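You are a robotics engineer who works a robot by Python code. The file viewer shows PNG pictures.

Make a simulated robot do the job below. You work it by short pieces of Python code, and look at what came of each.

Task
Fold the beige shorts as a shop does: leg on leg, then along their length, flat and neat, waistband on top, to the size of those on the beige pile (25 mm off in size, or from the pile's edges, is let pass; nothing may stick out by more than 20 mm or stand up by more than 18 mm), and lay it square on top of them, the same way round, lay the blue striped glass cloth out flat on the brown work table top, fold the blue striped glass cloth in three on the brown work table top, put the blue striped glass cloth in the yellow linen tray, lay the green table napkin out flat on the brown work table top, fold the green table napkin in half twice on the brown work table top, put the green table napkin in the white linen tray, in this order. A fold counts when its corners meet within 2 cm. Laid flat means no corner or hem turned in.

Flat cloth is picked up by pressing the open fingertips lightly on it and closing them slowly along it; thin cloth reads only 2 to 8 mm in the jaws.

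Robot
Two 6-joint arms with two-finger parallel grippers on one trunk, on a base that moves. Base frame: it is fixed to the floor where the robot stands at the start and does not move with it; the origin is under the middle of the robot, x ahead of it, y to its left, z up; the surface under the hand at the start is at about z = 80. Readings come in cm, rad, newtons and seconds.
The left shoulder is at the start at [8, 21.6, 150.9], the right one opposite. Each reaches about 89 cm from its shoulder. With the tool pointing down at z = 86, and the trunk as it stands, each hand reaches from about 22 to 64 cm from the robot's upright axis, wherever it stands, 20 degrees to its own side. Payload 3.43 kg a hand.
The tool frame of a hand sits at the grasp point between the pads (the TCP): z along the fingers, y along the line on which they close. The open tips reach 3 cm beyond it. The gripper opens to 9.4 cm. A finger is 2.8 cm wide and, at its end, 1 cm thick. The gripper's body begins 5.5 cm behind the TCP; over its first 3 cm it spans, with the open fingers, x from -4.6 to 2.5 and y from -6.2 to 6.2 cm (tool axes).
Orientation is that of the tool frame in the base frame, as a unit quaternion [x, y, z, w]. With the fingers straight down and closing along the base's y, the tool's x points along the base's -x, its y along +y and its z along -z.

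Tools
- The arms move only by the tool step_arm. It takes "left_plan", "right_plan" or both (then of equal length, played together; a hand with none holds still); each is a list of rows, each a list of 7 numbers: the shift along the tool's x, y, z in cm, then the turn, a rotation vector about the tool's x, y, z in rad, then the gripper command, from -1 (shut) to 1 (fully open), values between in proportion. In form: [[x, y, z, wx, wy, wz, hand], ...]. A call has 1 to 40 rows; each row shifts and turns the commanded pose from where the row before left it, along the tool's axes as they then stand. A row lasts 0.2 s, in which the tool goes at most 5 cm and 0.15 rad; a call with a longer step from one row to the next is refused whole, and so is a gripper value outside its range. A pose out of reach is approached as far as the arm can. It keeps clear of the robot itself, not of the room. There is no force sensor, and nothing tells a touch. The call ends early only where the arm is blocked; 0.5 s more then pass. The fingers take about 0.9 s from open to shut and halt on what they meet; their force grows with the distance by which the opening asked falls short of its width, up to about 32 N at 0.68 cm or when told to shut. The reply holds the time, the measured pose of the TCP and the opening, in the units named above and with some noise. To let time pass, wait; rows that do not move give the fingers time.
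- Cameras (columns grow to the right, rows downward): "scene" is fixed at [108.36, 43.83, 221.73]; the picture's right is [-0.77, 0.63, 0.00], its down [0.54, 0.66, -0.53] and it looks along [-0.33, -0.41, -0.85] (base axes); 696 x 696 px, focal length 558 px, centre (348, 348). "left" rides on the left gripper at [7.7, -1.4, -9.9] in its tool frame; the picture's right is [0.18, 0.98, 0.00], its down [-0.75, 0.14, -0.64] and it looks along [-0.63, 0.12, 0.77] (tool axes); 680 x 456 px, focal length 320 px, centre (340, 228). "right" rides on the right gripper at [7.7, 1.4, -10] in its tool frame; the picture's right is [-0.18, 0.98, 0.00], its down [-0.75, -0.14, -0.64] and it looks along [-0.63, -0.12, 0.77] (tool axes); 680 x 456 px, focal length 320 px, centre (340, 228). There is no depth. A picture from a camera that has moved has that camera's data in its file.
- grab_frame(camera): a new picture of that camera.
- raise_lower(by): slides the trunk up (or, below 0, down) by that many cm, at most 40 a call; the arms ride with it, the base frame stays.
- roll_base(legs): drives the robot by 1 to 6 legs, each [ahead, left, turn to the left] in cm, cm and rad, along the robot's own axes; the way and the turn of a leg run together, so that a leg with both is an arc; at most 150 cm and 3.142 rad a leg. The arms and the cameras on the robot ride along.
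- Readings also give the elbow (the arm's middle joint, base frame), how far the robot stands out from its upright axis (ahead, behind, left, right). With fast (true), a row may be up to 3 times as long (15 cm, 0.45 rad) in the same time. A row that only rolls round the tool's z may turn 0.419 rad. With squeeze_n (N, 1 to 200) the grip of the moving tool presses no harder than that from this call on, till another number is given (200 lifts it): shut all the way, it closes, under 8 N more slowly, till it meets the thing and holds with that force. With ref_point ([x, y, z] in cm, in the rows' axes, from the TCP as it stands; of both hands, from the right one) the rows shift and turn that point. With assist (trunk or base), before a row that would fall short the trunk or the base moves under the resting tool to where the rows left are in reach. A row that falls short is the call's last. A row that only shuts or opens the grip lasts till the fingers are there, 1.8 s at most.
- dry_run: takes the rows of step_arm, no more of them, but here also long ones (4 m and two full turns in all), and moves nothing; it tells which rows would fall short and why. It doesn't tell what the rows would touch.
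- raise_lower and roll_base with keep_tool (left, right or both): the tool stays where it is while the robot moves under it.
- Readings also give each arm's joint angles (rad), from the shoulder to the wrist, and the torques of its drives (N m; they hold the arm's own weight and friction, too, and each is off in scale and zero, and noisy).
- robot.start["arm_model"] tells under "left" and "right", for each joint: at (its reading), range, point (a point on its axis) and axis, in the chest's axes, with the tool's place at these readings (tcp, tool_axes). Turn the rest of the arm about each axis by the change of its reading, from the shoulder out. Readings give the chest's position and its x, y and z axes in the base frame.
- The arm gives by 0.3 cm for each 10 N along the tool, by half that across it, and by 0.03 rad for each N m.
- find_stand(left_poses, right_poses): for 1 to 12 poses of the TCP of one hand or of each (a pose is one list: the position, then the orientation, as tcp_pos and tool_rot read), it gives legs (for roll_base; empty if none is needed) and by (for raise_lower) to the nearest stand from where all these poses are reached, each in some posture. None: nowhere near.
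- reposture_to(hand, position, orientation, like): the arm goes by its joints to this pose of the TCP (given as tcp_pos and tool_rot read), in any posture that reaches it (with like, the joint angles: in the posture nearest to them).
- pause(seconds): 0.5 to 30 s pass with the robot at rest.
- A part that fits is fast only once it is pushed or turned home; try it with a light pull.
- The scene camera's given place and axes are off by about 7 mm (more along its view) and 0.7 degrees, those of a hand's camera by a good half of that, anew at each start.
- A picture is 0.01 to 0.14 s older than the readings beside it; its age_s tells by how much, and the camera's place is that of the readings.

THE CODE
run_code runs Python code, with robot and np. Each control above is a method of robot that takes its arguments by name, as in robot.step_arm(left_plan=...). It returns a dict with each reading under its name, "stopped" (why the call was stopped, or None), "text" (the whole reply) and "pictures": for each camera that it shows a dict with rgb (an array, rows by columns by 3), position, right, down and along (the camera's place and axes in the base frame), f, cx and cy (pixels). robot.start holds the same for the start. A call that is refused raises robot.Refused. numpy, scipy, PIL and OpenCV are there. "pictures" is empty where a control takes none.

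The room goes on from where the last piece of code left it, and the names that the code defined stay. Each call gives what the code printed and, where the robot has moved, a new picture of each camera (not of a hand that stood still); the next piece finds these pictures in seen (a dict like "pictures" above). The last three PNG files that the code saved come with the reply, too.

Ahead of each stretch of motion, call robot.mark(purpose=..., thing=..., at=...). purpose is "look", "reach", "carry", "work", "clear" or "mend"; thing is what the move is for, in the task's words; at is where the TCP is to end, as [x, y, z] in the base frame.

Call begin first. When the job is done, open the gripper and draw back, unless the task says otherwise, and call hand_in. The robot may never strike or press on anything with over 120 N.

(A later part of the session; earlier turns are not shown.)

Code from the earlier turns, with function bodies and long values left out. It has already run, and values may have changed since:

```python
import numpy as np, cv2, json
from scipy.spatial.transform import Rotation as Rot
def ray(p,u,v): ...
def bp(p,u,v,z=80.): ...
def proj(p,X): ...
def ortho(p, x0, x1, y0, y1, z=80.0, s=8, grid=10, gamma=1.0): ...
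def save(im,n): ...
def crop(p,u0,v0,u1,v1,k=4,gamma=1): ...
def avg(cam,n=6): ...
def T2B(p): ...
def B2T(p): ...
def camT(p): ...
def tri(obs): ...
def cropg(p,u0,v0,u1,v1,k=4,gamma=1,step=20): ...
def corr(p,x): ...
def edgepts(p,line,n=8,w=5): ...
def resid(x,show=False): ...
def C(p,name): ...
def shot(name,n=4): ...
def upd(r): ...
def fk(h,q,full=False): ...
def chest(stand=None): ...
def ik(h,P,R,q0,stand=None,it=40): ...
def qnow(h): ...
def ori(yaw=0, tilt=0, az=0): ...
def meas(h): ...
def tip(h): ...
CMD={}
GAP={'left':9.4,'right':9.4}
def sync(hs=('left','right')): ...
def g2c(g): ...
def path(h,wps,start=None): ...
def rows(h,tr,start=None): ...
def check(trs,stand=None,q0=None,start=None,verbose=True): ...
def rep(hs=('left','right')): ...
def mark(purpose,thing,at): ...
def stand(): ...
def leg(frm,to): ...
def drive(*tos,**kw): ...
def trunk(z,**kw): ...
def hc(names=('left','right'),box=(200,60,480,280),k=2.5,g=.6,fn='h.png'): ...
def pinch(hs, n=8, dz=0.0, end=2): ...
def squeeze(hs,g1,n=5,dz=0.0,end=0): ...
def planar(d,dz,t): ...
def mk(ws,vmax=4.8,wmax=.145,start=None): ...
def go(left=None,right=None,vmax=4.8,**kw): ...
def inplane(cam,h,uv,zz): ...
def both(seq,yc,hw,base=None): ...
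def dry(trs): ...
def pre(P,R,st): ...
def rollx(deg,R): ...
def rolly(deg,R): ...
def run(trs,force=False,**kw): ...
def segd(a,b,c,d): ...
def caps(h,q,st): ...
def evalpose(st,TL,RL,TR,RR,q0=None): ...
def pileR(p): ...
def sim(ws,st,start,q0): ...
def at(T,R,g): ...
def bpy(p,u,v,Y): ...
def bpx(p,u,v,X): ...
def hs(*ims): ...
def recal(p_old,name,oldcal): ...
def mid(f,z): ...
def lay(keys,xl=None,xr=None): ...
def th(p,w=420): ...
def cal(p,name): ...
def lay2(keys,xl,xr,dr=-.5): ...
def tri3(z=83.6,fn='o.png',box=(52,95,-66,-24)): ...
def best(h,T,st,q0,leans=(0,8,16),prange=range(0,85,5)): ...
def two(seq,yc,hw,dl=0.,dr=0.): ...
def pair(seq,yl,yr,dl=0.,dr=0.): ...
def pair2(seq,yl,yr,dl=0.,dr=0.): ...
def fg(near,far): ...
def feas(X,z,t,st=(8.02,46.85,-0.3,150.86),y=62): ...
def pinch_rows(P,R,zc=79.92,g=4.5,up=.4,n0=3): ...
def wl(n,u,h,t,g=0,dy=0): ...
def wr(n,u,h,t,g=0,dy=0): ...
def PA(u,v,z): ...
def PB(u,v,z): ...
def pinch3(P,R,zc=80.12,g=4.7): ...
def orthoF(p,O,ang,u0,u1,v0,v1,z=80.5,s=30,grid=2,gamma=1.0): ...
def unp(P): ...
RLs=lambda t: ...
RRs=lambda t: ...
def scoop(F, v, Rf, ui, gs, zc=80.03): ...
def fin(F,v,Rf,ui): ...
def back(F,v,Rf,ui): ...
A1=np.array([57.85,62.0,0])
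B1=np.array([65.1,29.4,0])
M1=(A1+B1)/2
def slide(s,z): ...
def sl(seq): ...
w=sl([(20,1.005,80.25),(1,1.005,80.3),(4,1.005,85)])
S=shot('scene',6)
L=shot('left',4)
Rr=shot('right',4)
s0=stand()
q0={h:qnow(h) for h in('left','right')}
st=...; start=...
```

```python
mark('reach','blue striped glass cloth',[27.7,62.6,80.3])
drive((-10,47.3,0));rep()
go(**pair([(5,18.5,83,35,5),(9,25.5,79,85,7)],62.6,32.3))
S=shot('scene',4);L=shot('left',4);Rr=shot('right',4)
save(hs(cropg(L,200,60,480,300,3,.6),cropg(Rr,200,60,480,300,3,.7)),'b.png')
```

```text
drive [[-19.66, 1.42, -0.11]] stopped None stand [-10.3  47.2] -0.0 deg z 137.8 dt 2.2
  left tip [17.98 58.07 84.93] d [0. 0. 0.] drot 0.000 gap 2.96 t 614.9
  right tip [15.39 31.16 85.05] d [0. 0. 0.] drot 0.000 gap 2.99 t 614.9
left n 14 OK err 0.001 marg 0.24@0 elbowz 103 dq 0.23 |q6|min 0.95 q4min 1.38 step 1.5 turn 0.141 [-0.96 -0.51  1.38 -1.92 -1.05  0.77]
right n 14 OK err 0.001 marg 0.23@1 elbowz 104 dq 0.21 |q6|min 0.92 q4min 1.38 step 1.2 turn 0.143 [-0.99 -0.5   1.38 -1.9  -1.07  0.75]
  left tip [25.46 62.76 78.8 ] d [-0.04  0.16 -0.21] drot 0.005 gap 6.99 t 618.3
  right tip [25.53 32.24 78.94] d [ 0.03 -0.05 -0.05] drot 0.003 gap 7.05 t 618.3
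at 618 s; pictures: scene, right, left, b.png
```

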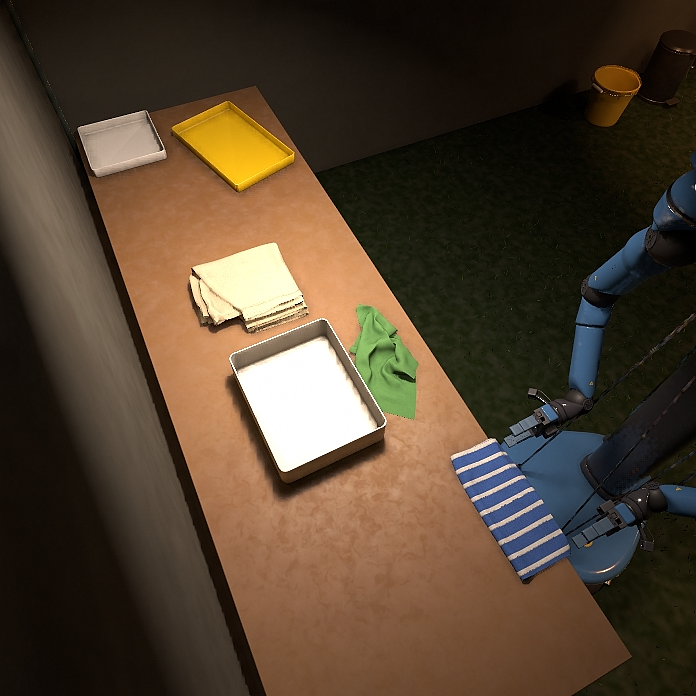

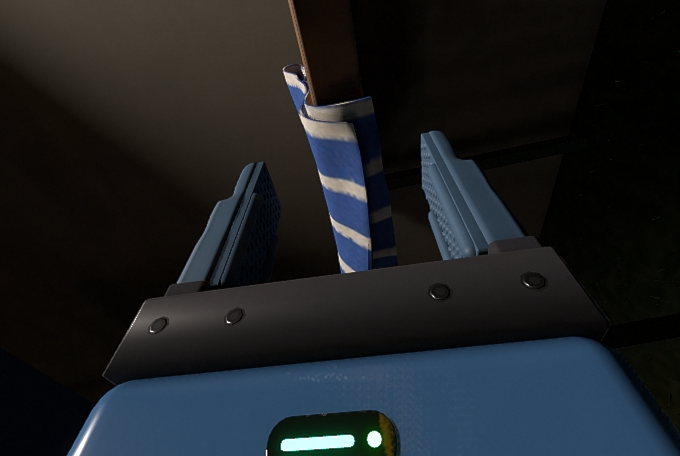

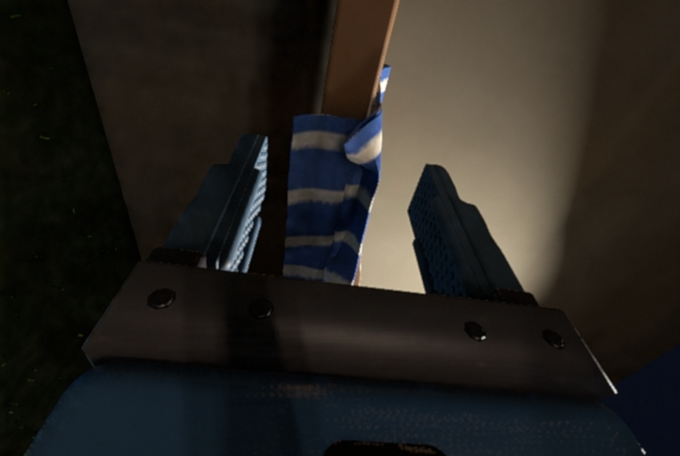

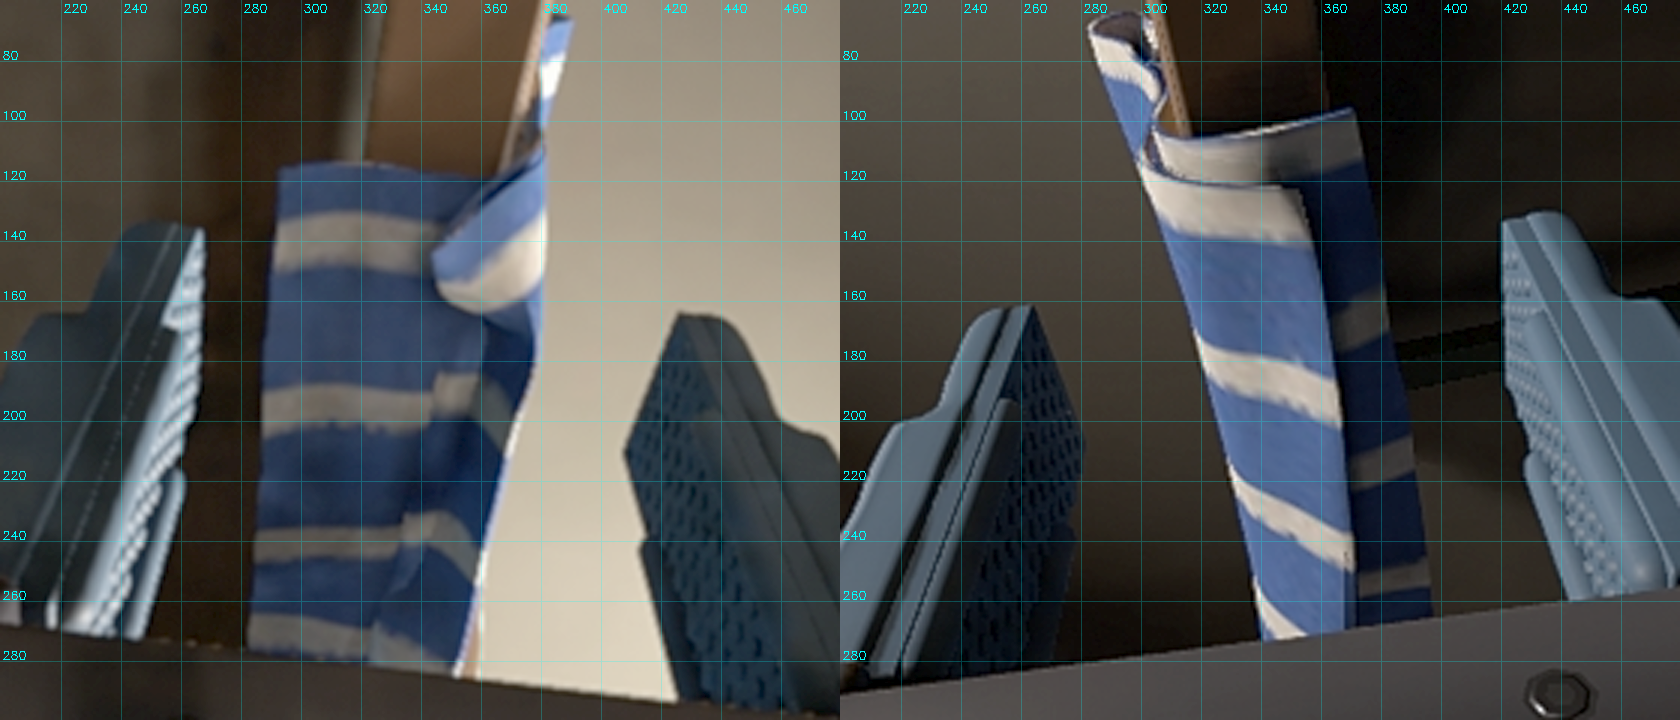

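```python
for Y in(64.0,64.5):
    print('L',Y,[bpy(L,u,v,Y)[[0,2]].round(1) for u,v in((292.5,116),(320,113.5),(360,119),(343,145),(360,128),(381,108))])
for Y in(30.25,30.8):
    print('R',Y,[bpy(Rr,u,v,Y)[[0,2]].round(1) for u,v in((371,96),(340,104),(315,106),(303,103),(353,123),(325,121),(300,117))])
print('table edge L',bpx(L,321,110,31.3).round(1),bpx(L,368,110,31.3).round(1),'R',bpx(Rr,316,100,31.1).round(1),bpx(Rr,363,90,31.1).round(1))
for p,pts in((L,((321,110),(368,110),(337,2),(392,2))),(Rr,((316,100),(363,90),(296,2),(349,2)))):
    print([bp(p,u,v,z).round(1) for (u,v),z in zip(pts,(77.1,80.1,77.1,80.1) if p is L else (80.1,77.1,80.1,77.1))])
print(L['position'],Rr['position'])
```

```text
L 64.0 [array([28.4, 76. ]), array([29.6, 77.3]), array([30.1, 79.5]), array([26.4, 78.8]), array([28.8, 79.5]), array([32.7, 80.7])]
L 64.5 [array([27.2, 76.2]), array([28.3, 77.4]), array([28.7, 79.4]), array([25.3, 78.8]), array([27.5, 79.4]), array([31.1, 80.5])]
R 30.25 [array([29.9, 76.6]), array([29.8, 78.3]), array([30.4, 79.7]), array([31.3, 80.3]), array([26.8, 77.9]), array([27.8, 79.2]), array([29.2, 80.5])]
R 30.8 [array([31.6, 76.4]), array([31.4, 78.2]), array([32.1, 79.7]), array([33.2, 80.5]), array([28.2, 77.9]), array([29.3, 79.3]), array([30.8, 80.7])]
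table edge L [31.3 63.6 77.2] [31.3 64.2 79.9] R [31.1 30.2 79.6] [31.1 30.2 76.8]
[array([32.5, 63.1, 77.1]), array([34.8, 63. , 80.1]), array([32.2, 68.8, 77.1]), array([37. , 69. , 80.1])]
[array([43.5, 34. , 80.1]), array([28.4, 29.4, 77.1]), array([49.5, 26.6, 80.1]), array([29.1, 25.8, 77.1])]
[12.57666289 70.36073993 78.57786144] [12.20025966 24.41178345 78.72811059]
at 618 s; pictures: none, as the robot has not moved
```

```python
s0=stand();q0={h:qnow(h) for h in('left','right')};start={h:(CMD[h][0],CMD[h][1],GAP[h]) for h in q0}
print([j['range'] for j in robot.start['arm_model']['left']['joints']] if 'joints' in robot.start['arm_model']['left'] else robot.start['arm_model']['left'].keys())
for T in(95,100,105,110):
    print(T);s1,q1=sim(pair([(4,27,79,T,7),(3,32,79.5,T,7),(4,29.5,83,T,7)],62.6,32.3),(s0[0],s0[1],0,s0[3]),start,q0)
```

```text
dict_keys(['at', 'range', 'point', 'axis', 'slides', 'tcp', 'tool_axes'])
95
left n 11 OK err 0.001 marg 0.37@6 elbowz 102 dq 0.13 |q6|min 0.96 q4min 1.12 step 2.3 turn 0.052 [-0.65 -0.45  1.35 -2.31 -0.97  0.95]
right n 11 OK err 0.001 marg 0.41@6 elbowz 102 dq 0.13 |q6|min 0.98 q4min 1.12 step 2.3 turn 0.052 [-0.69 -0.44  1.35 -2.28 -0.99  0.93]
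100
left n 11 OK err 0.001 marg 0.29@6 elbowz 102 dq 0.13 |q6|min 1.08 q4min 0.97 step 2.3 turn 0.078 [-0.64 -0.4   1.24 -2.41 -1.08  1.05]
right n 11 OK err 0.001 marg 0.32@6 elbowz 102 dq 0.13 |q6|min 1.09 q4min 0.97 step 2.3 turn 0.078 [-0.67 -0.39  1.23 -2.38 -1.09  1.02]
105
left n 11 OK err 0.000 marg 0.23@6 elbowz 101 dq 0.18 |q6|min 1.15 q4min 0.78 step 2.3 turn 0.104 [-0.61 -0.34  1.11 -2.5  -1.2   1.13]
right n 11 OK err 0.000 marg 0.26@6 elbowz 101 dq 0.18 |q6|min 1.16 q4min 0.78 step 2.3 turn 0.104 [-0.65 -0.33  1.1  -2.47 -1.21  1.11]
110
left n 11 OK err 0.001 marg 0.17@6 elbowz 101 dq 0.27 |q6|min 1.16 q4min 0.50 step 2.3 turn 0.130 [-0.58 -0.27  0.96 -2.58 -1.33  1.2 ]
right n 11 OK err 0.001 marg 0.20@6 elbowz 101 dq 0.27 |q6|min 1.18 q4min 0.49 step 2.3 turn 0.130 [-0.61 -0.26  0.95 -2.55 -1.34  1.18]
at 618 s; pictures: none, as the robot has not moved
```

```python
def lowF(seq,yl=62.6,yr=32.3,dzl=.1,dxl=.15):
    out={'left':[],'right':[]}
    for n,X,z,t,g in seq:
        a=np.radians(t);P=np.array([X+g/2*np.cos(a),0,z+g/2*np.sin(a)])
        out['left'].append((n,P+[dxl,yl,dzl],ori(-90,t,0),g));out['right'].append((n,P+[0,yr,0],ori(90,t,0),g))
    return out
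go(**lowF([(2,28,75.3,88,7),(4,34.4,75.3,88,7),(4,34.4,75.88,88,4.4),(2,34.4,75.86,88,4.4),(7,31.4,75.86,88,4.4)]))
S=shot('scene',4);L=shot('left',4);Rr=shot('right',4)
save(hs(cropg(L,230,80,450,300,4,.5),cropg(Rr,230,80,450,300,4,.6)),'b.png');save(ortho(S,22,50,26,70,80.4,26,5),'a.png')
```

```text
left n 19 OK err 0.001 marg 0.38@9 elbowz 102 dq 0.16 |q6|min 0.75 q4min 1.19 step 2.1 turn 0.026 [-0.55 -0.37  1.22 -2.37 -0.84  1.02]
right n 19 OK err 0.001 marg 0.42@9 elbowz 102 dq 0.15 |q6|min 0.77 q4min 1.18 step 2.1 turn 0.026 [-0.59 -0.36  1.22 -2.33 -0.86  0.99]
  left tip [31.77 62.57 78.22] d [ 0.15 -0.05  0.05] drot 0.010 gap 4.17 t 622.6
  right tip [31.55 32.45 78.25] d [0.07 0.16 0.18] drot 0.007 gap 4.44 t 622.6
at 623 s; pictures: scene, right, left, b.png, a.png
```

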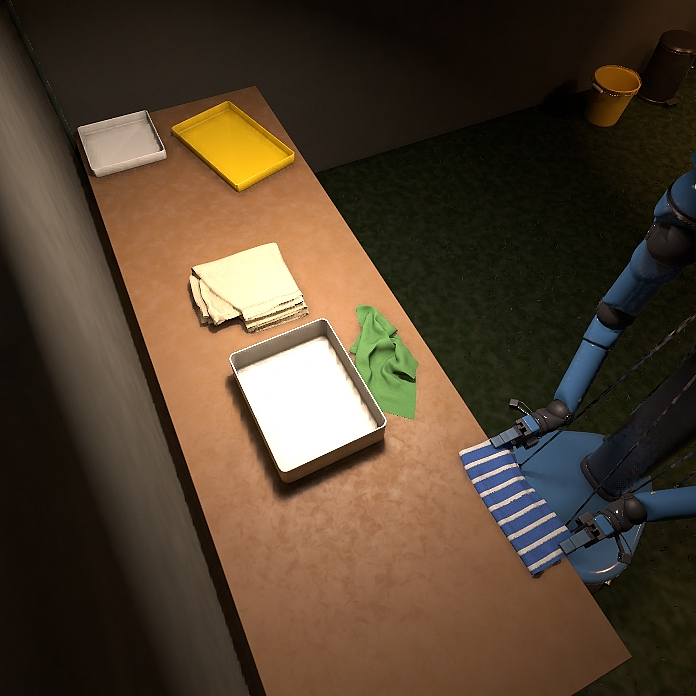

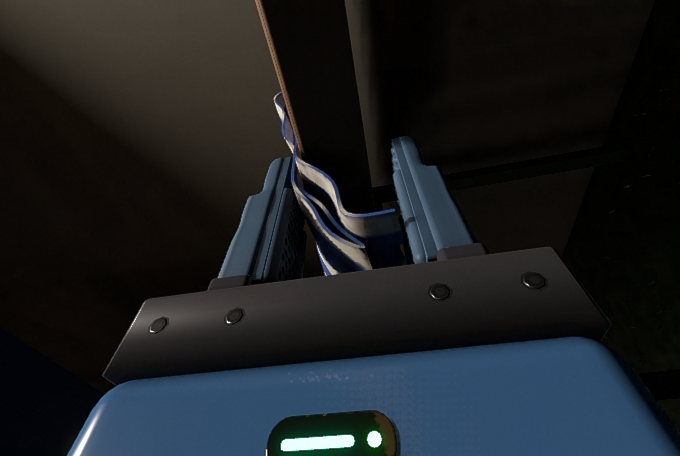

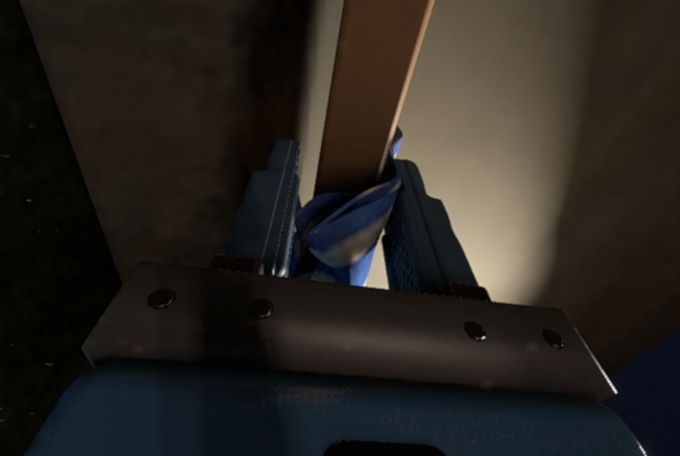

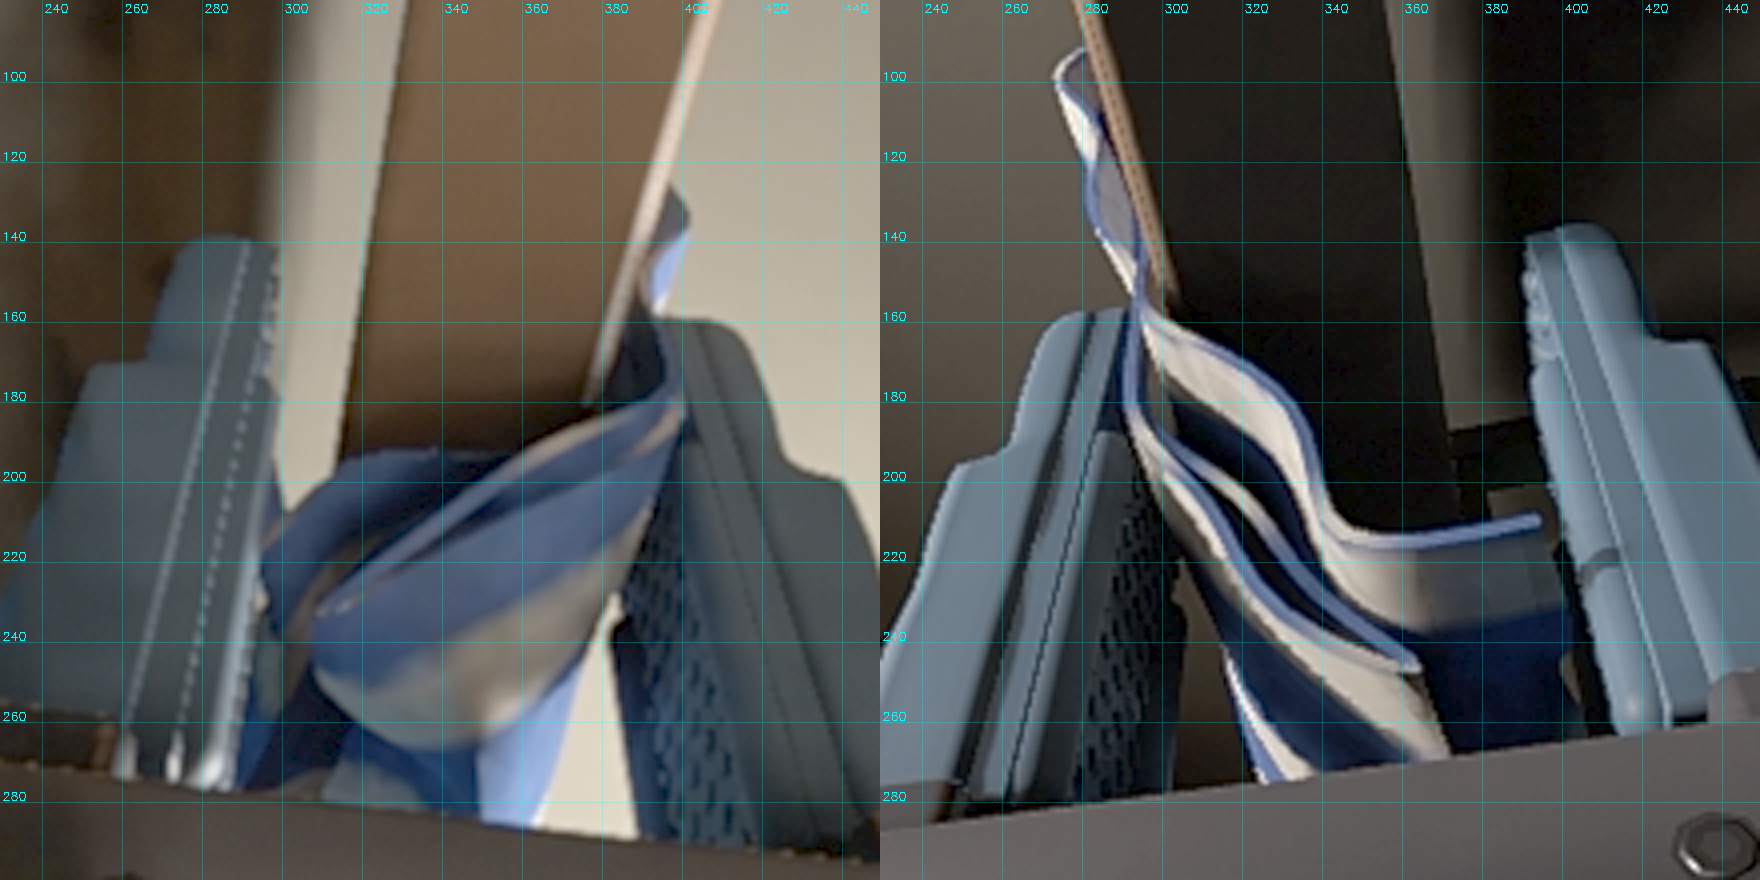

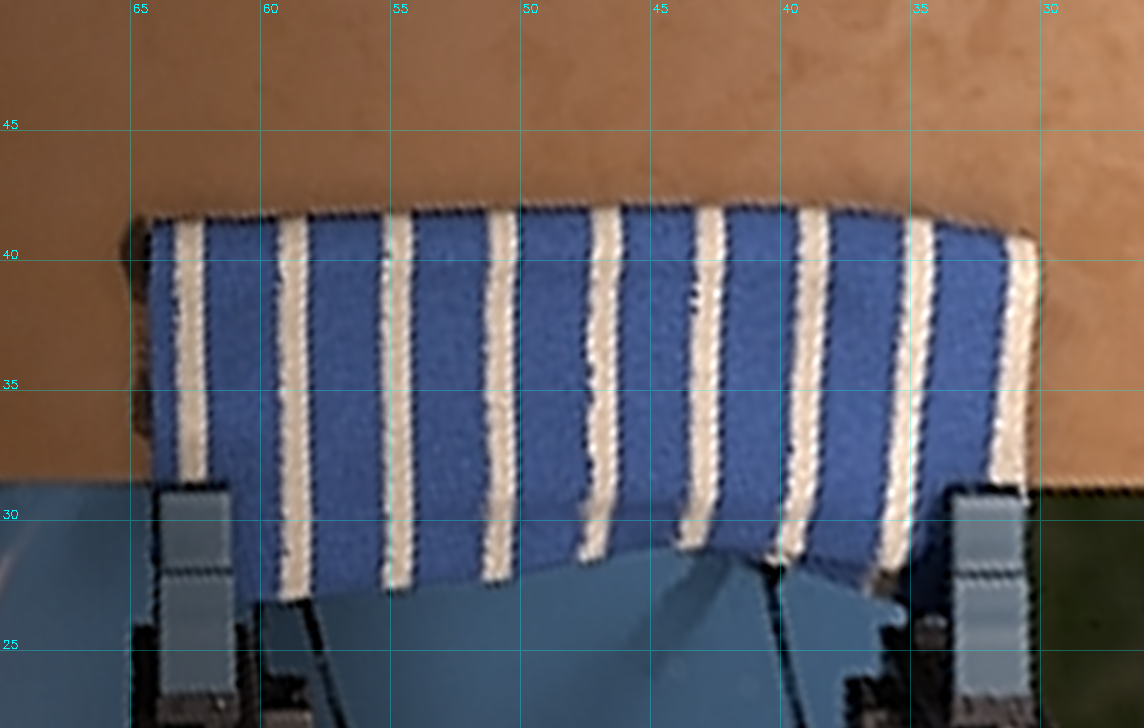

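```python
go(**lowF([(2,31.3,75.9,88,5.0),(3,29.9,76.1,88,5.0),(3,29.0,77.4,88,4.6),(3,28.45,78.9,88,3.8),(3,28.2,80.0,88,2.8)]))
L=shot('left',4);Rr=shot('right',4)
save(hs(cropg(L,230,80,450,300,4,.5),cropg(Rr,230,80,450,300,4,.6)),'b.png')
```

```text
left n 14 OK err 0.001 marg 0.49@0 elbowz 103 dq 0.03 |q6|min 0.83 q4min 1.23 step 0.6 turn 0.000 [-0.72 -0.5   1.44 -2.13 -0.89  0.82]
right n 14 OK err 0.001 marg 0.53@0 elbowz 103 dq 0.03 |q6|min 0.85 q4min 1.23 step 0.6 turn 0.000 [-0.76 -0.49  1.43 -2.09 -0.92  0.8 ]
  left tip [28.45 62.63 81.39] d [ 0.05  0.04 -0.1 ] drot 0.003 gap 2.75 t 625.9
  right tip [28.33 32.22 81.38] d [ 0.08 -0.07 -0.  ] drot 0.007 gap 2.84 t 625.9
at 626 s; pictures: scene, right, left, b.png
```

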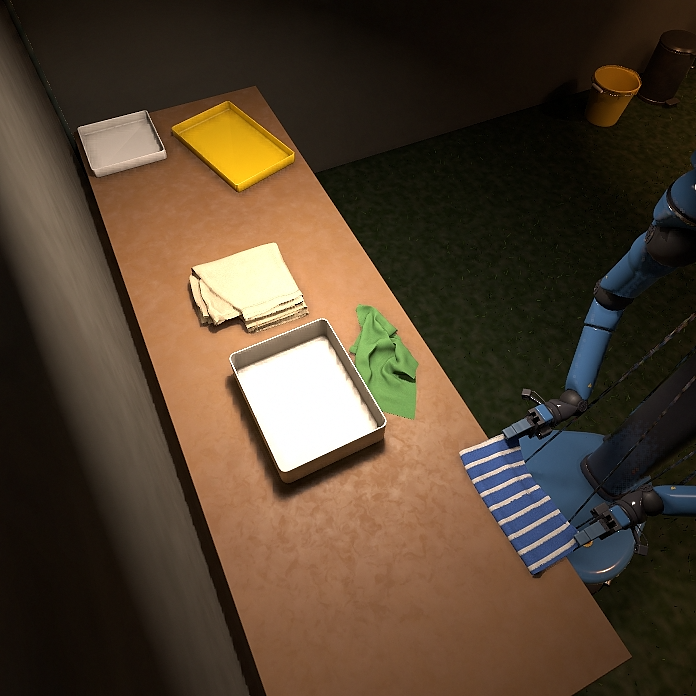

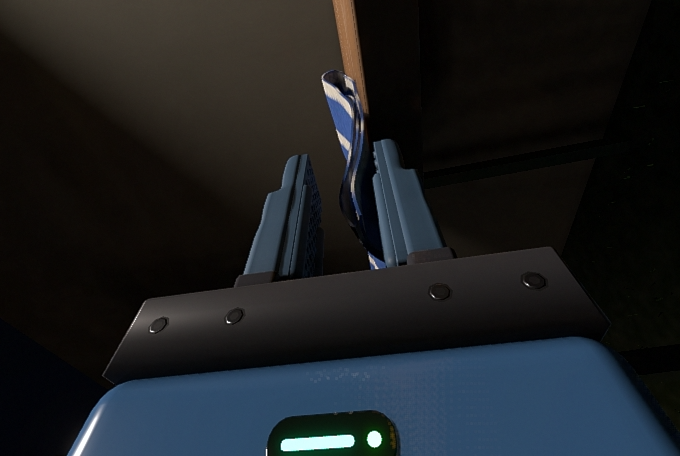

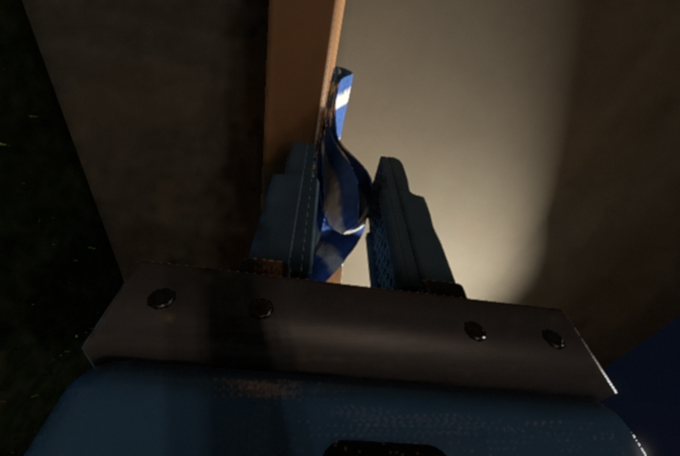

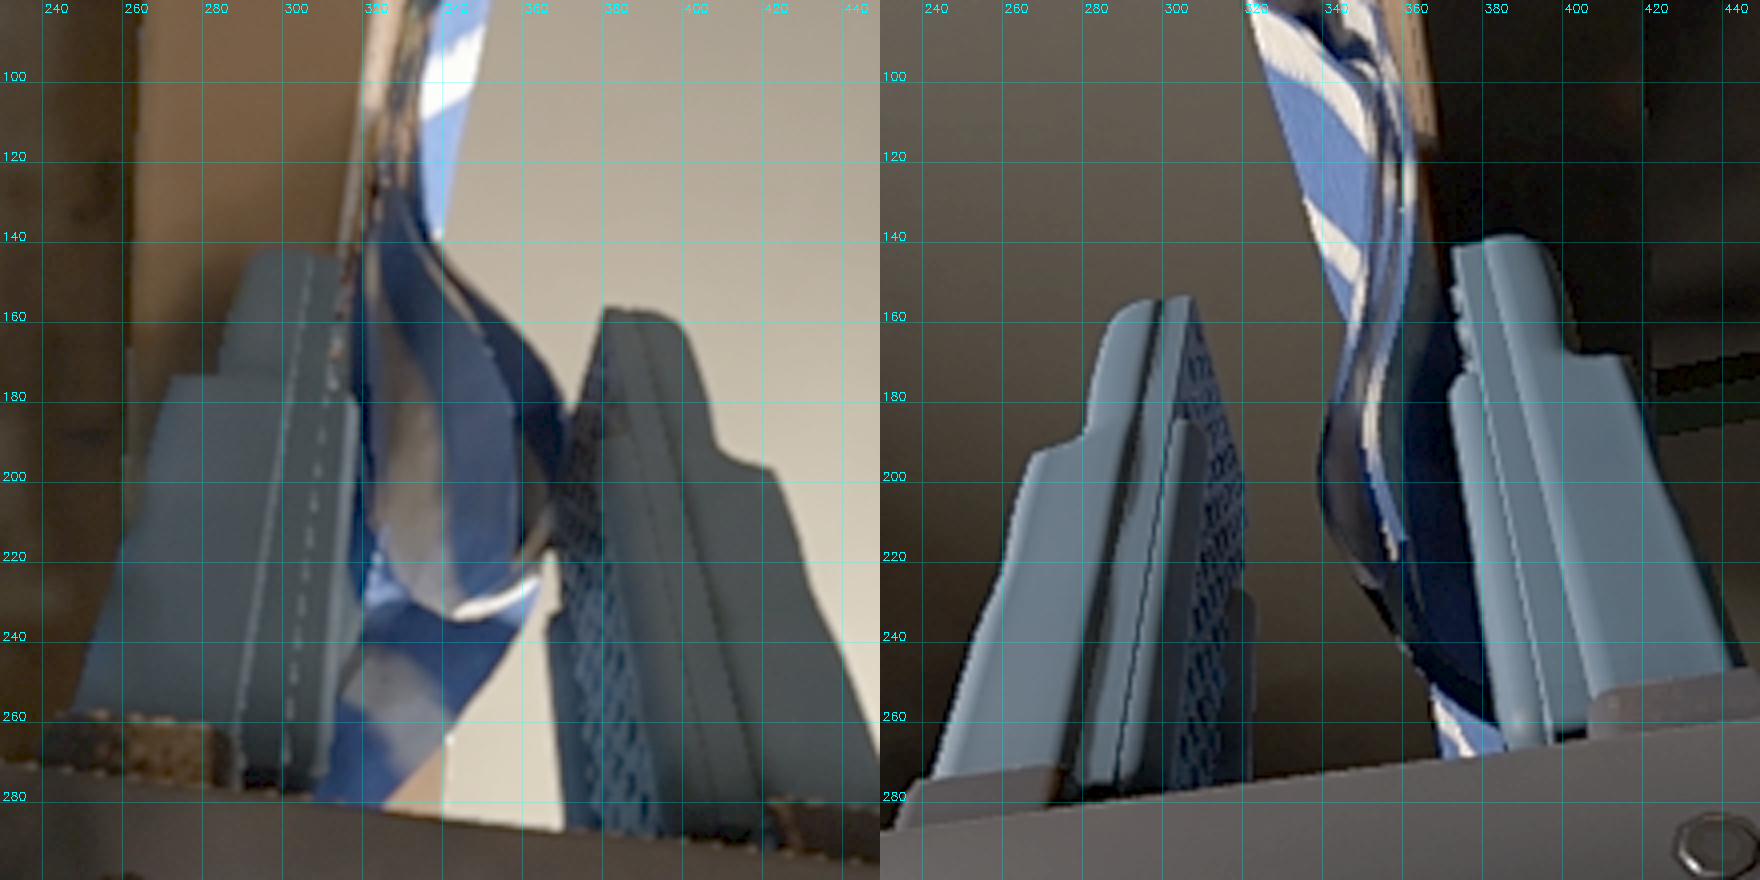

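```python
go(**lowF([(4,27.9,80.05,88,.8),(1,27.9,80.1,88,0),(3,27.9,80.2,88,0)]))
L=shot('left',4);Rr=shot('right',4)
save(hs(cropg(L,230,80,450,300,4,.5),cropg(Rr,230,80,450,300,4,.6)),'b.png')
```

```text
left n 8 OK err 0.001 marg 0.66@0 elbowz 104 dq 0.02 |q6|min 0.90 q4min 1.37 step 0.4 turn 0.000 [-0.75 -0.48  1.37 -2.14 -0.93  0.85]
right n 8 OK err 0.001 marg 0.66@0 elbowz 104 dq 0.02 |q6|min 0.93 q4min 1.36 step 0.4 turn 0.000 [-0.79 -0.47  1.36 -2.09 -0.97  0.83]
  left tip [28.21 62.51 80.17] d [ 0.16 -0.09 -0.12] drot 0.001 gap 0.71 t 627.6
  right tip [27.89 32.26 80.08] d [-0.01 -0.03 -0.1 ] drot 0.007 gap 0.85 t 627.6
at 628 s; pictures: scene, right, left, b.png
```

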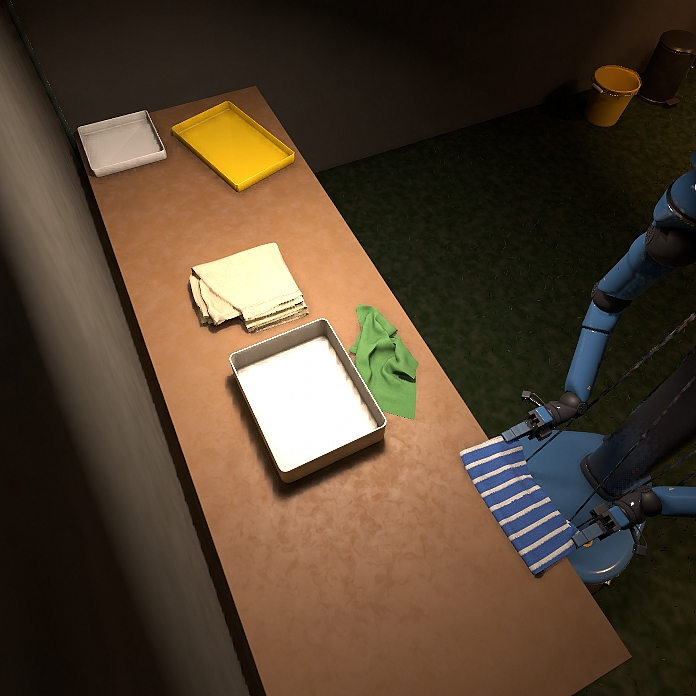

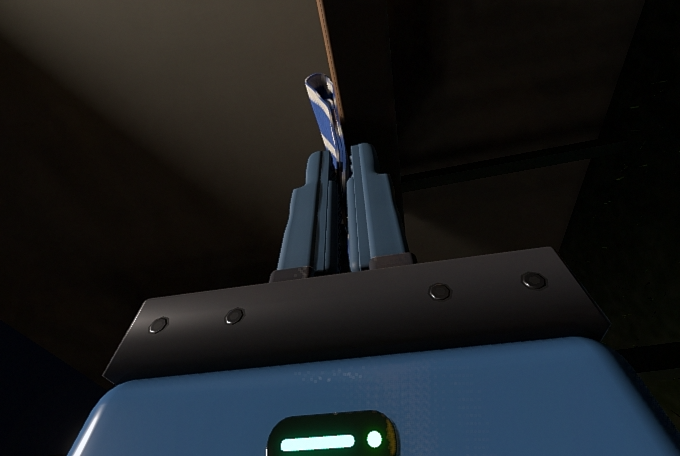

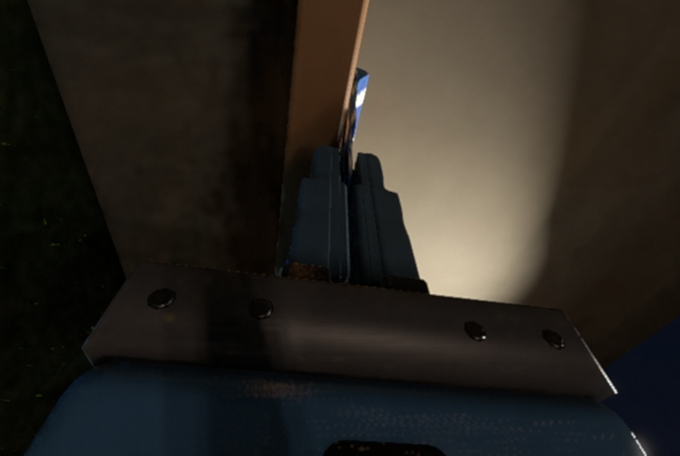

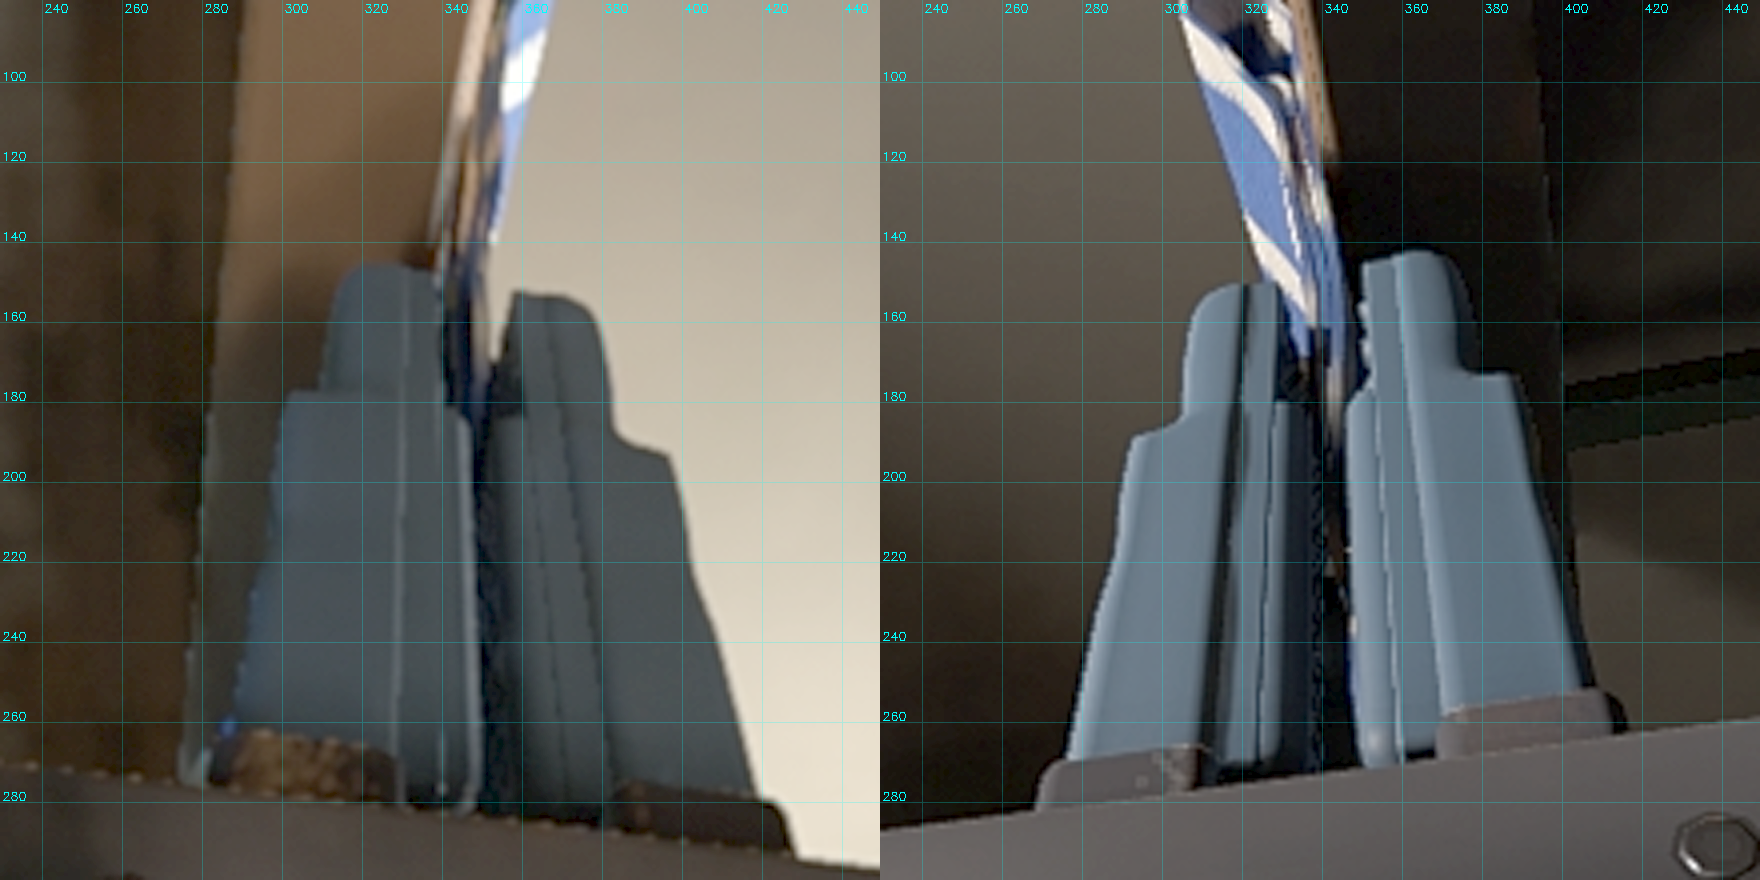

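```python
mark('carry','blue striped glass cloth',[38,62.6,97])
go(**pair([(4,29.8,84,78,0),(5,33.5,89,60,0),(5,37.5,93.3,42,0)],62.6,32.3))
S=shot('scene',4);L=shot('left',4);Rr=shot('right',4)
save(hs(crop(L,160,20,420,260,3.5,.55),crop(Rr,260,20,520,260,3.5,.8)),'b.png');save(crop(S,420,400,620,620,4,.8),'a.png')
```

```text
left n 14 OK err 0.001 marg 0.33@13 elbowz 102 dq 0.32 |q6|min 0.49 q4min 1.43 step 1.8 turn 0.073 [-0.25 -0.27  2.24 -0.18 -1.26 -1.33]
right n 14 OK err 0.001 marg 0.33@13 elbowz 102 dq 0.30 |q6|min 0.52 q4min 1.42 step 1.8 turn 0.073 [-0.27 -0.26  2.23 -0.19 -1.26 -1.31]
  left tip [37.5  62.61 93.14] d [ 0.    0.01 -0.16] drot 0.002 gap 0.71 t 631.1
  right tip [37.4  32.25 93.32] d [-0.09 -0.06  0.02] drot 0.004 gap 0.84 t 631.1
at 631 s; pictures: scene, right, left, b.png, a.png
```

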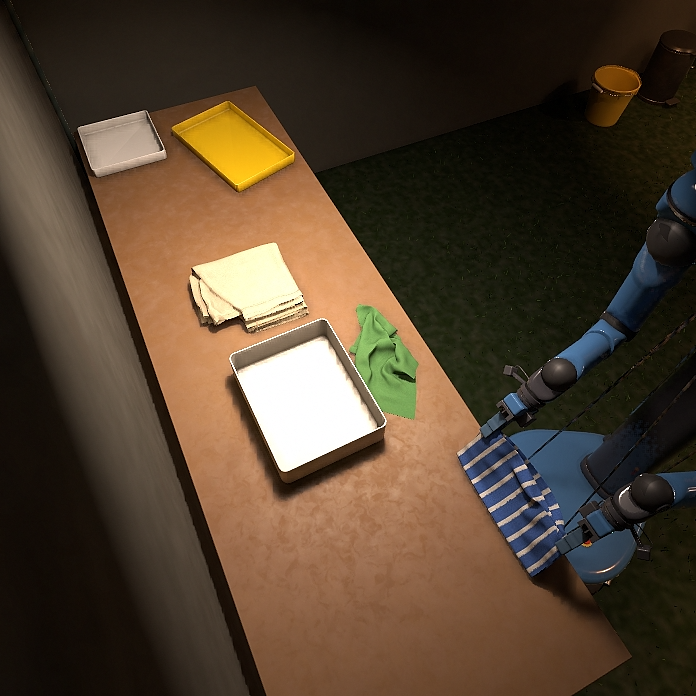

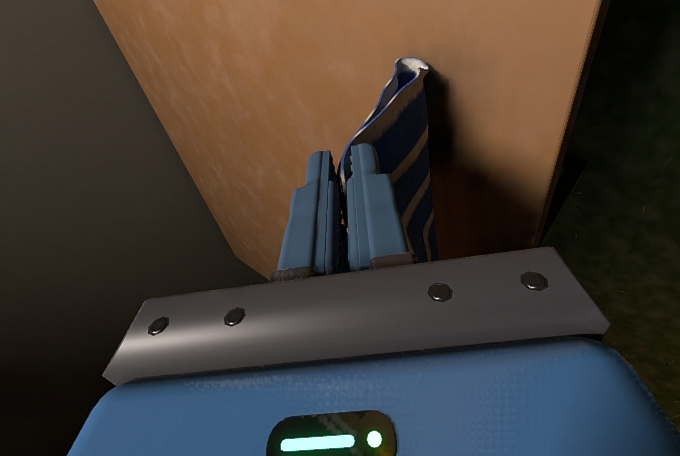

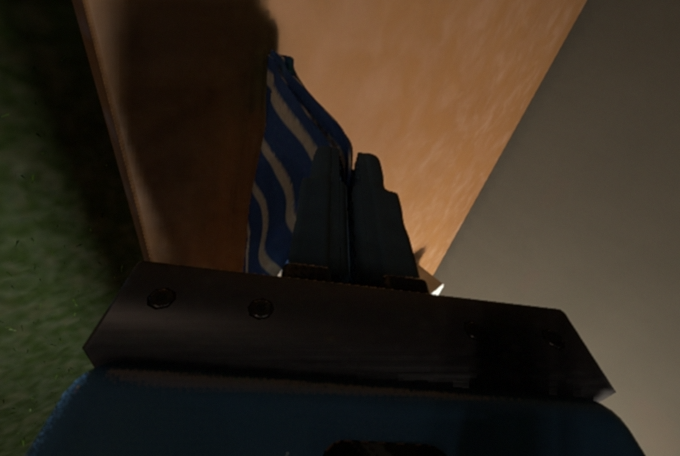

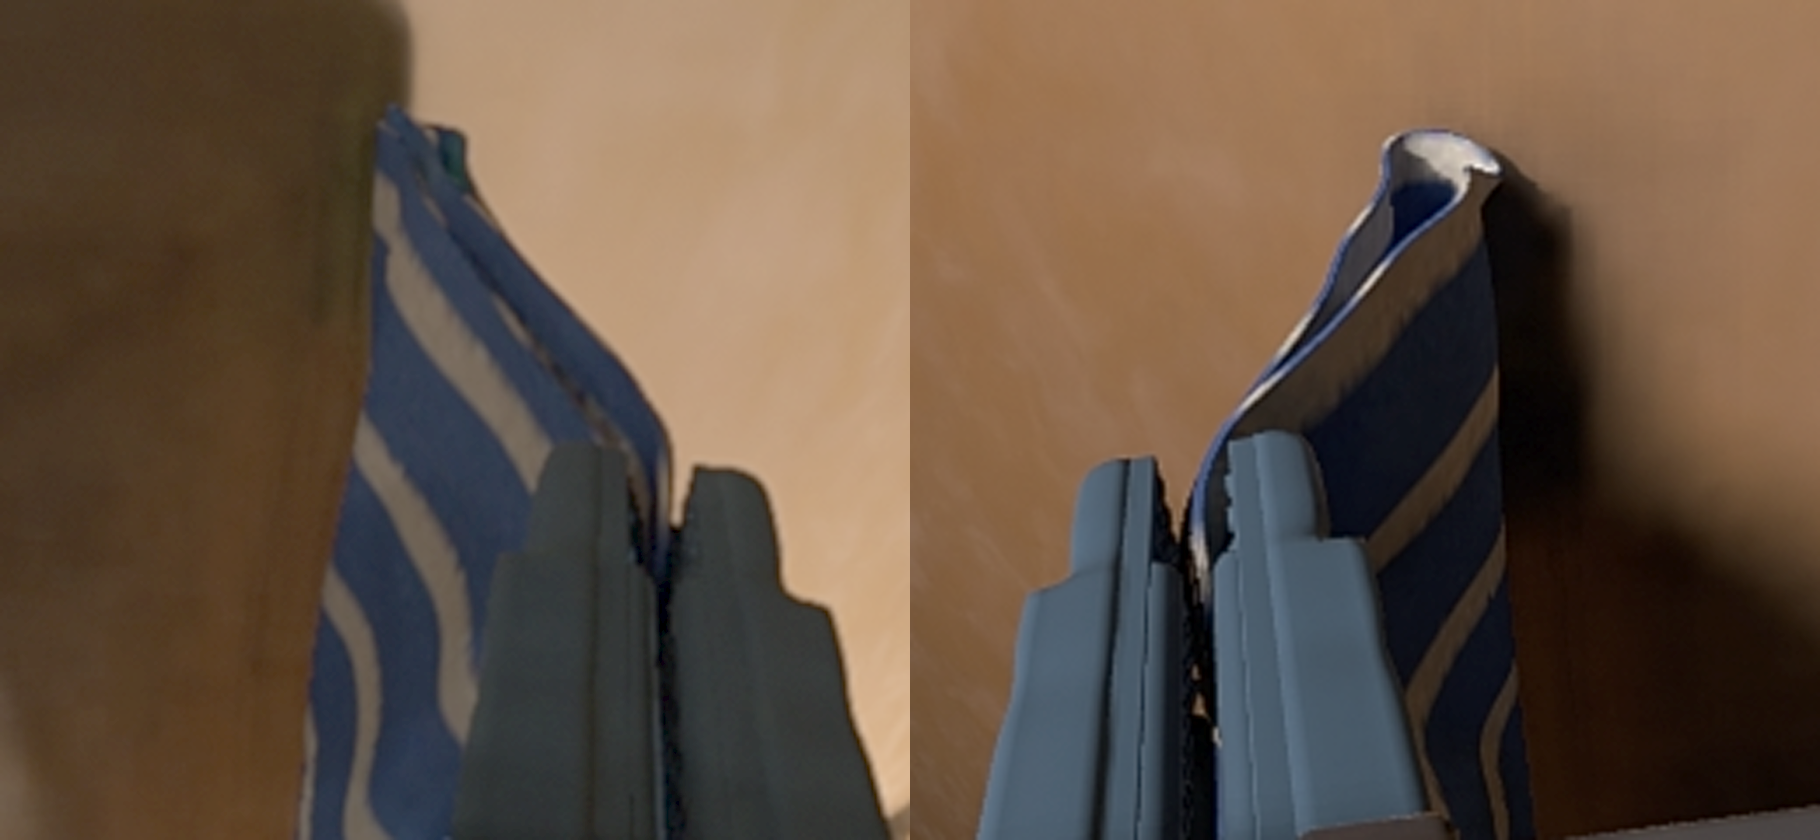

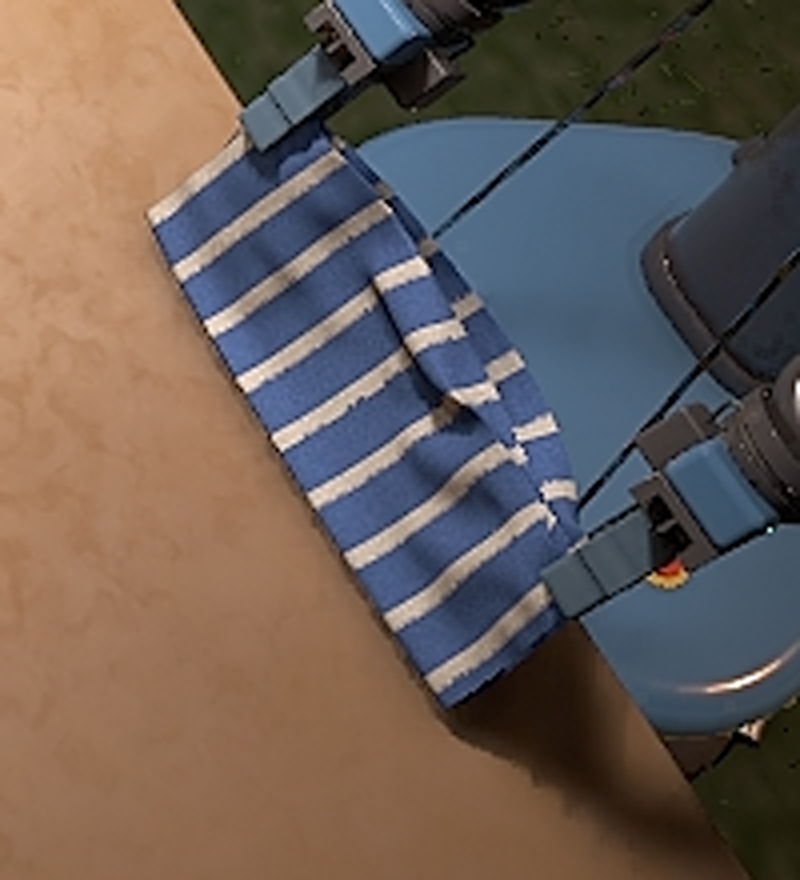

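```python
mark('carry','blue striped glass cloth',[46,-98,105])
go(**pair([(7,40,103,41,0)],62.6,32.3))
drive((-5,-35,0),(0,-117,8));rep()
S=shot('scene',4);L=shot('left',4);Rr=shot('right',4)
save(crop(S,150,20,420,240,4,.8),'a.png')
```

```text
left n 7 OK err 0.000 marg 0.18@6 elbowz 101 dq 0.08 |q6|min 1.28 q4min 2.25 step 2.1 turn 0.003 [-0.23 -0.05  2.39 -0.15 -1.63 -1.41]
right n 7 OK err 0.000 marg 0.18@6 elbowz 101 dq 0.08 |q6|min 1.28 q4min 2.24 step 2.1 turn 0.003 [-0.25 -0.04  2.38 -0.16 -1.64 -1.39]
  left tip [ 40.2   62.66 102.97] d [ 0.2   0.07 -0.02] drot 0.004 gap 0.71 t 633.0
  right tip [ 40.09  32.23 102.94] d [ 0.1  -0.08 -0.05] drot 0.003 gap 0.84 t 633.0
drive [[5.12, -82.2, 0.0], [-0.73, -82.22, 0.14]] stopped None stand [  -0.  -116.5] 8.2 deg z 137.8 dt 9.4
  left tip [ 47.35 -93.97 102.83] d [0. 0. 0.] drot 0.000 gap 0.71 t 642.4
  right tip [  51.8  -124.14  102.84] d [0. 0. 0.] drot 0.000 gap 0.84 t 642.4
at 643 s; pictures: scene, right, left, a.png
```

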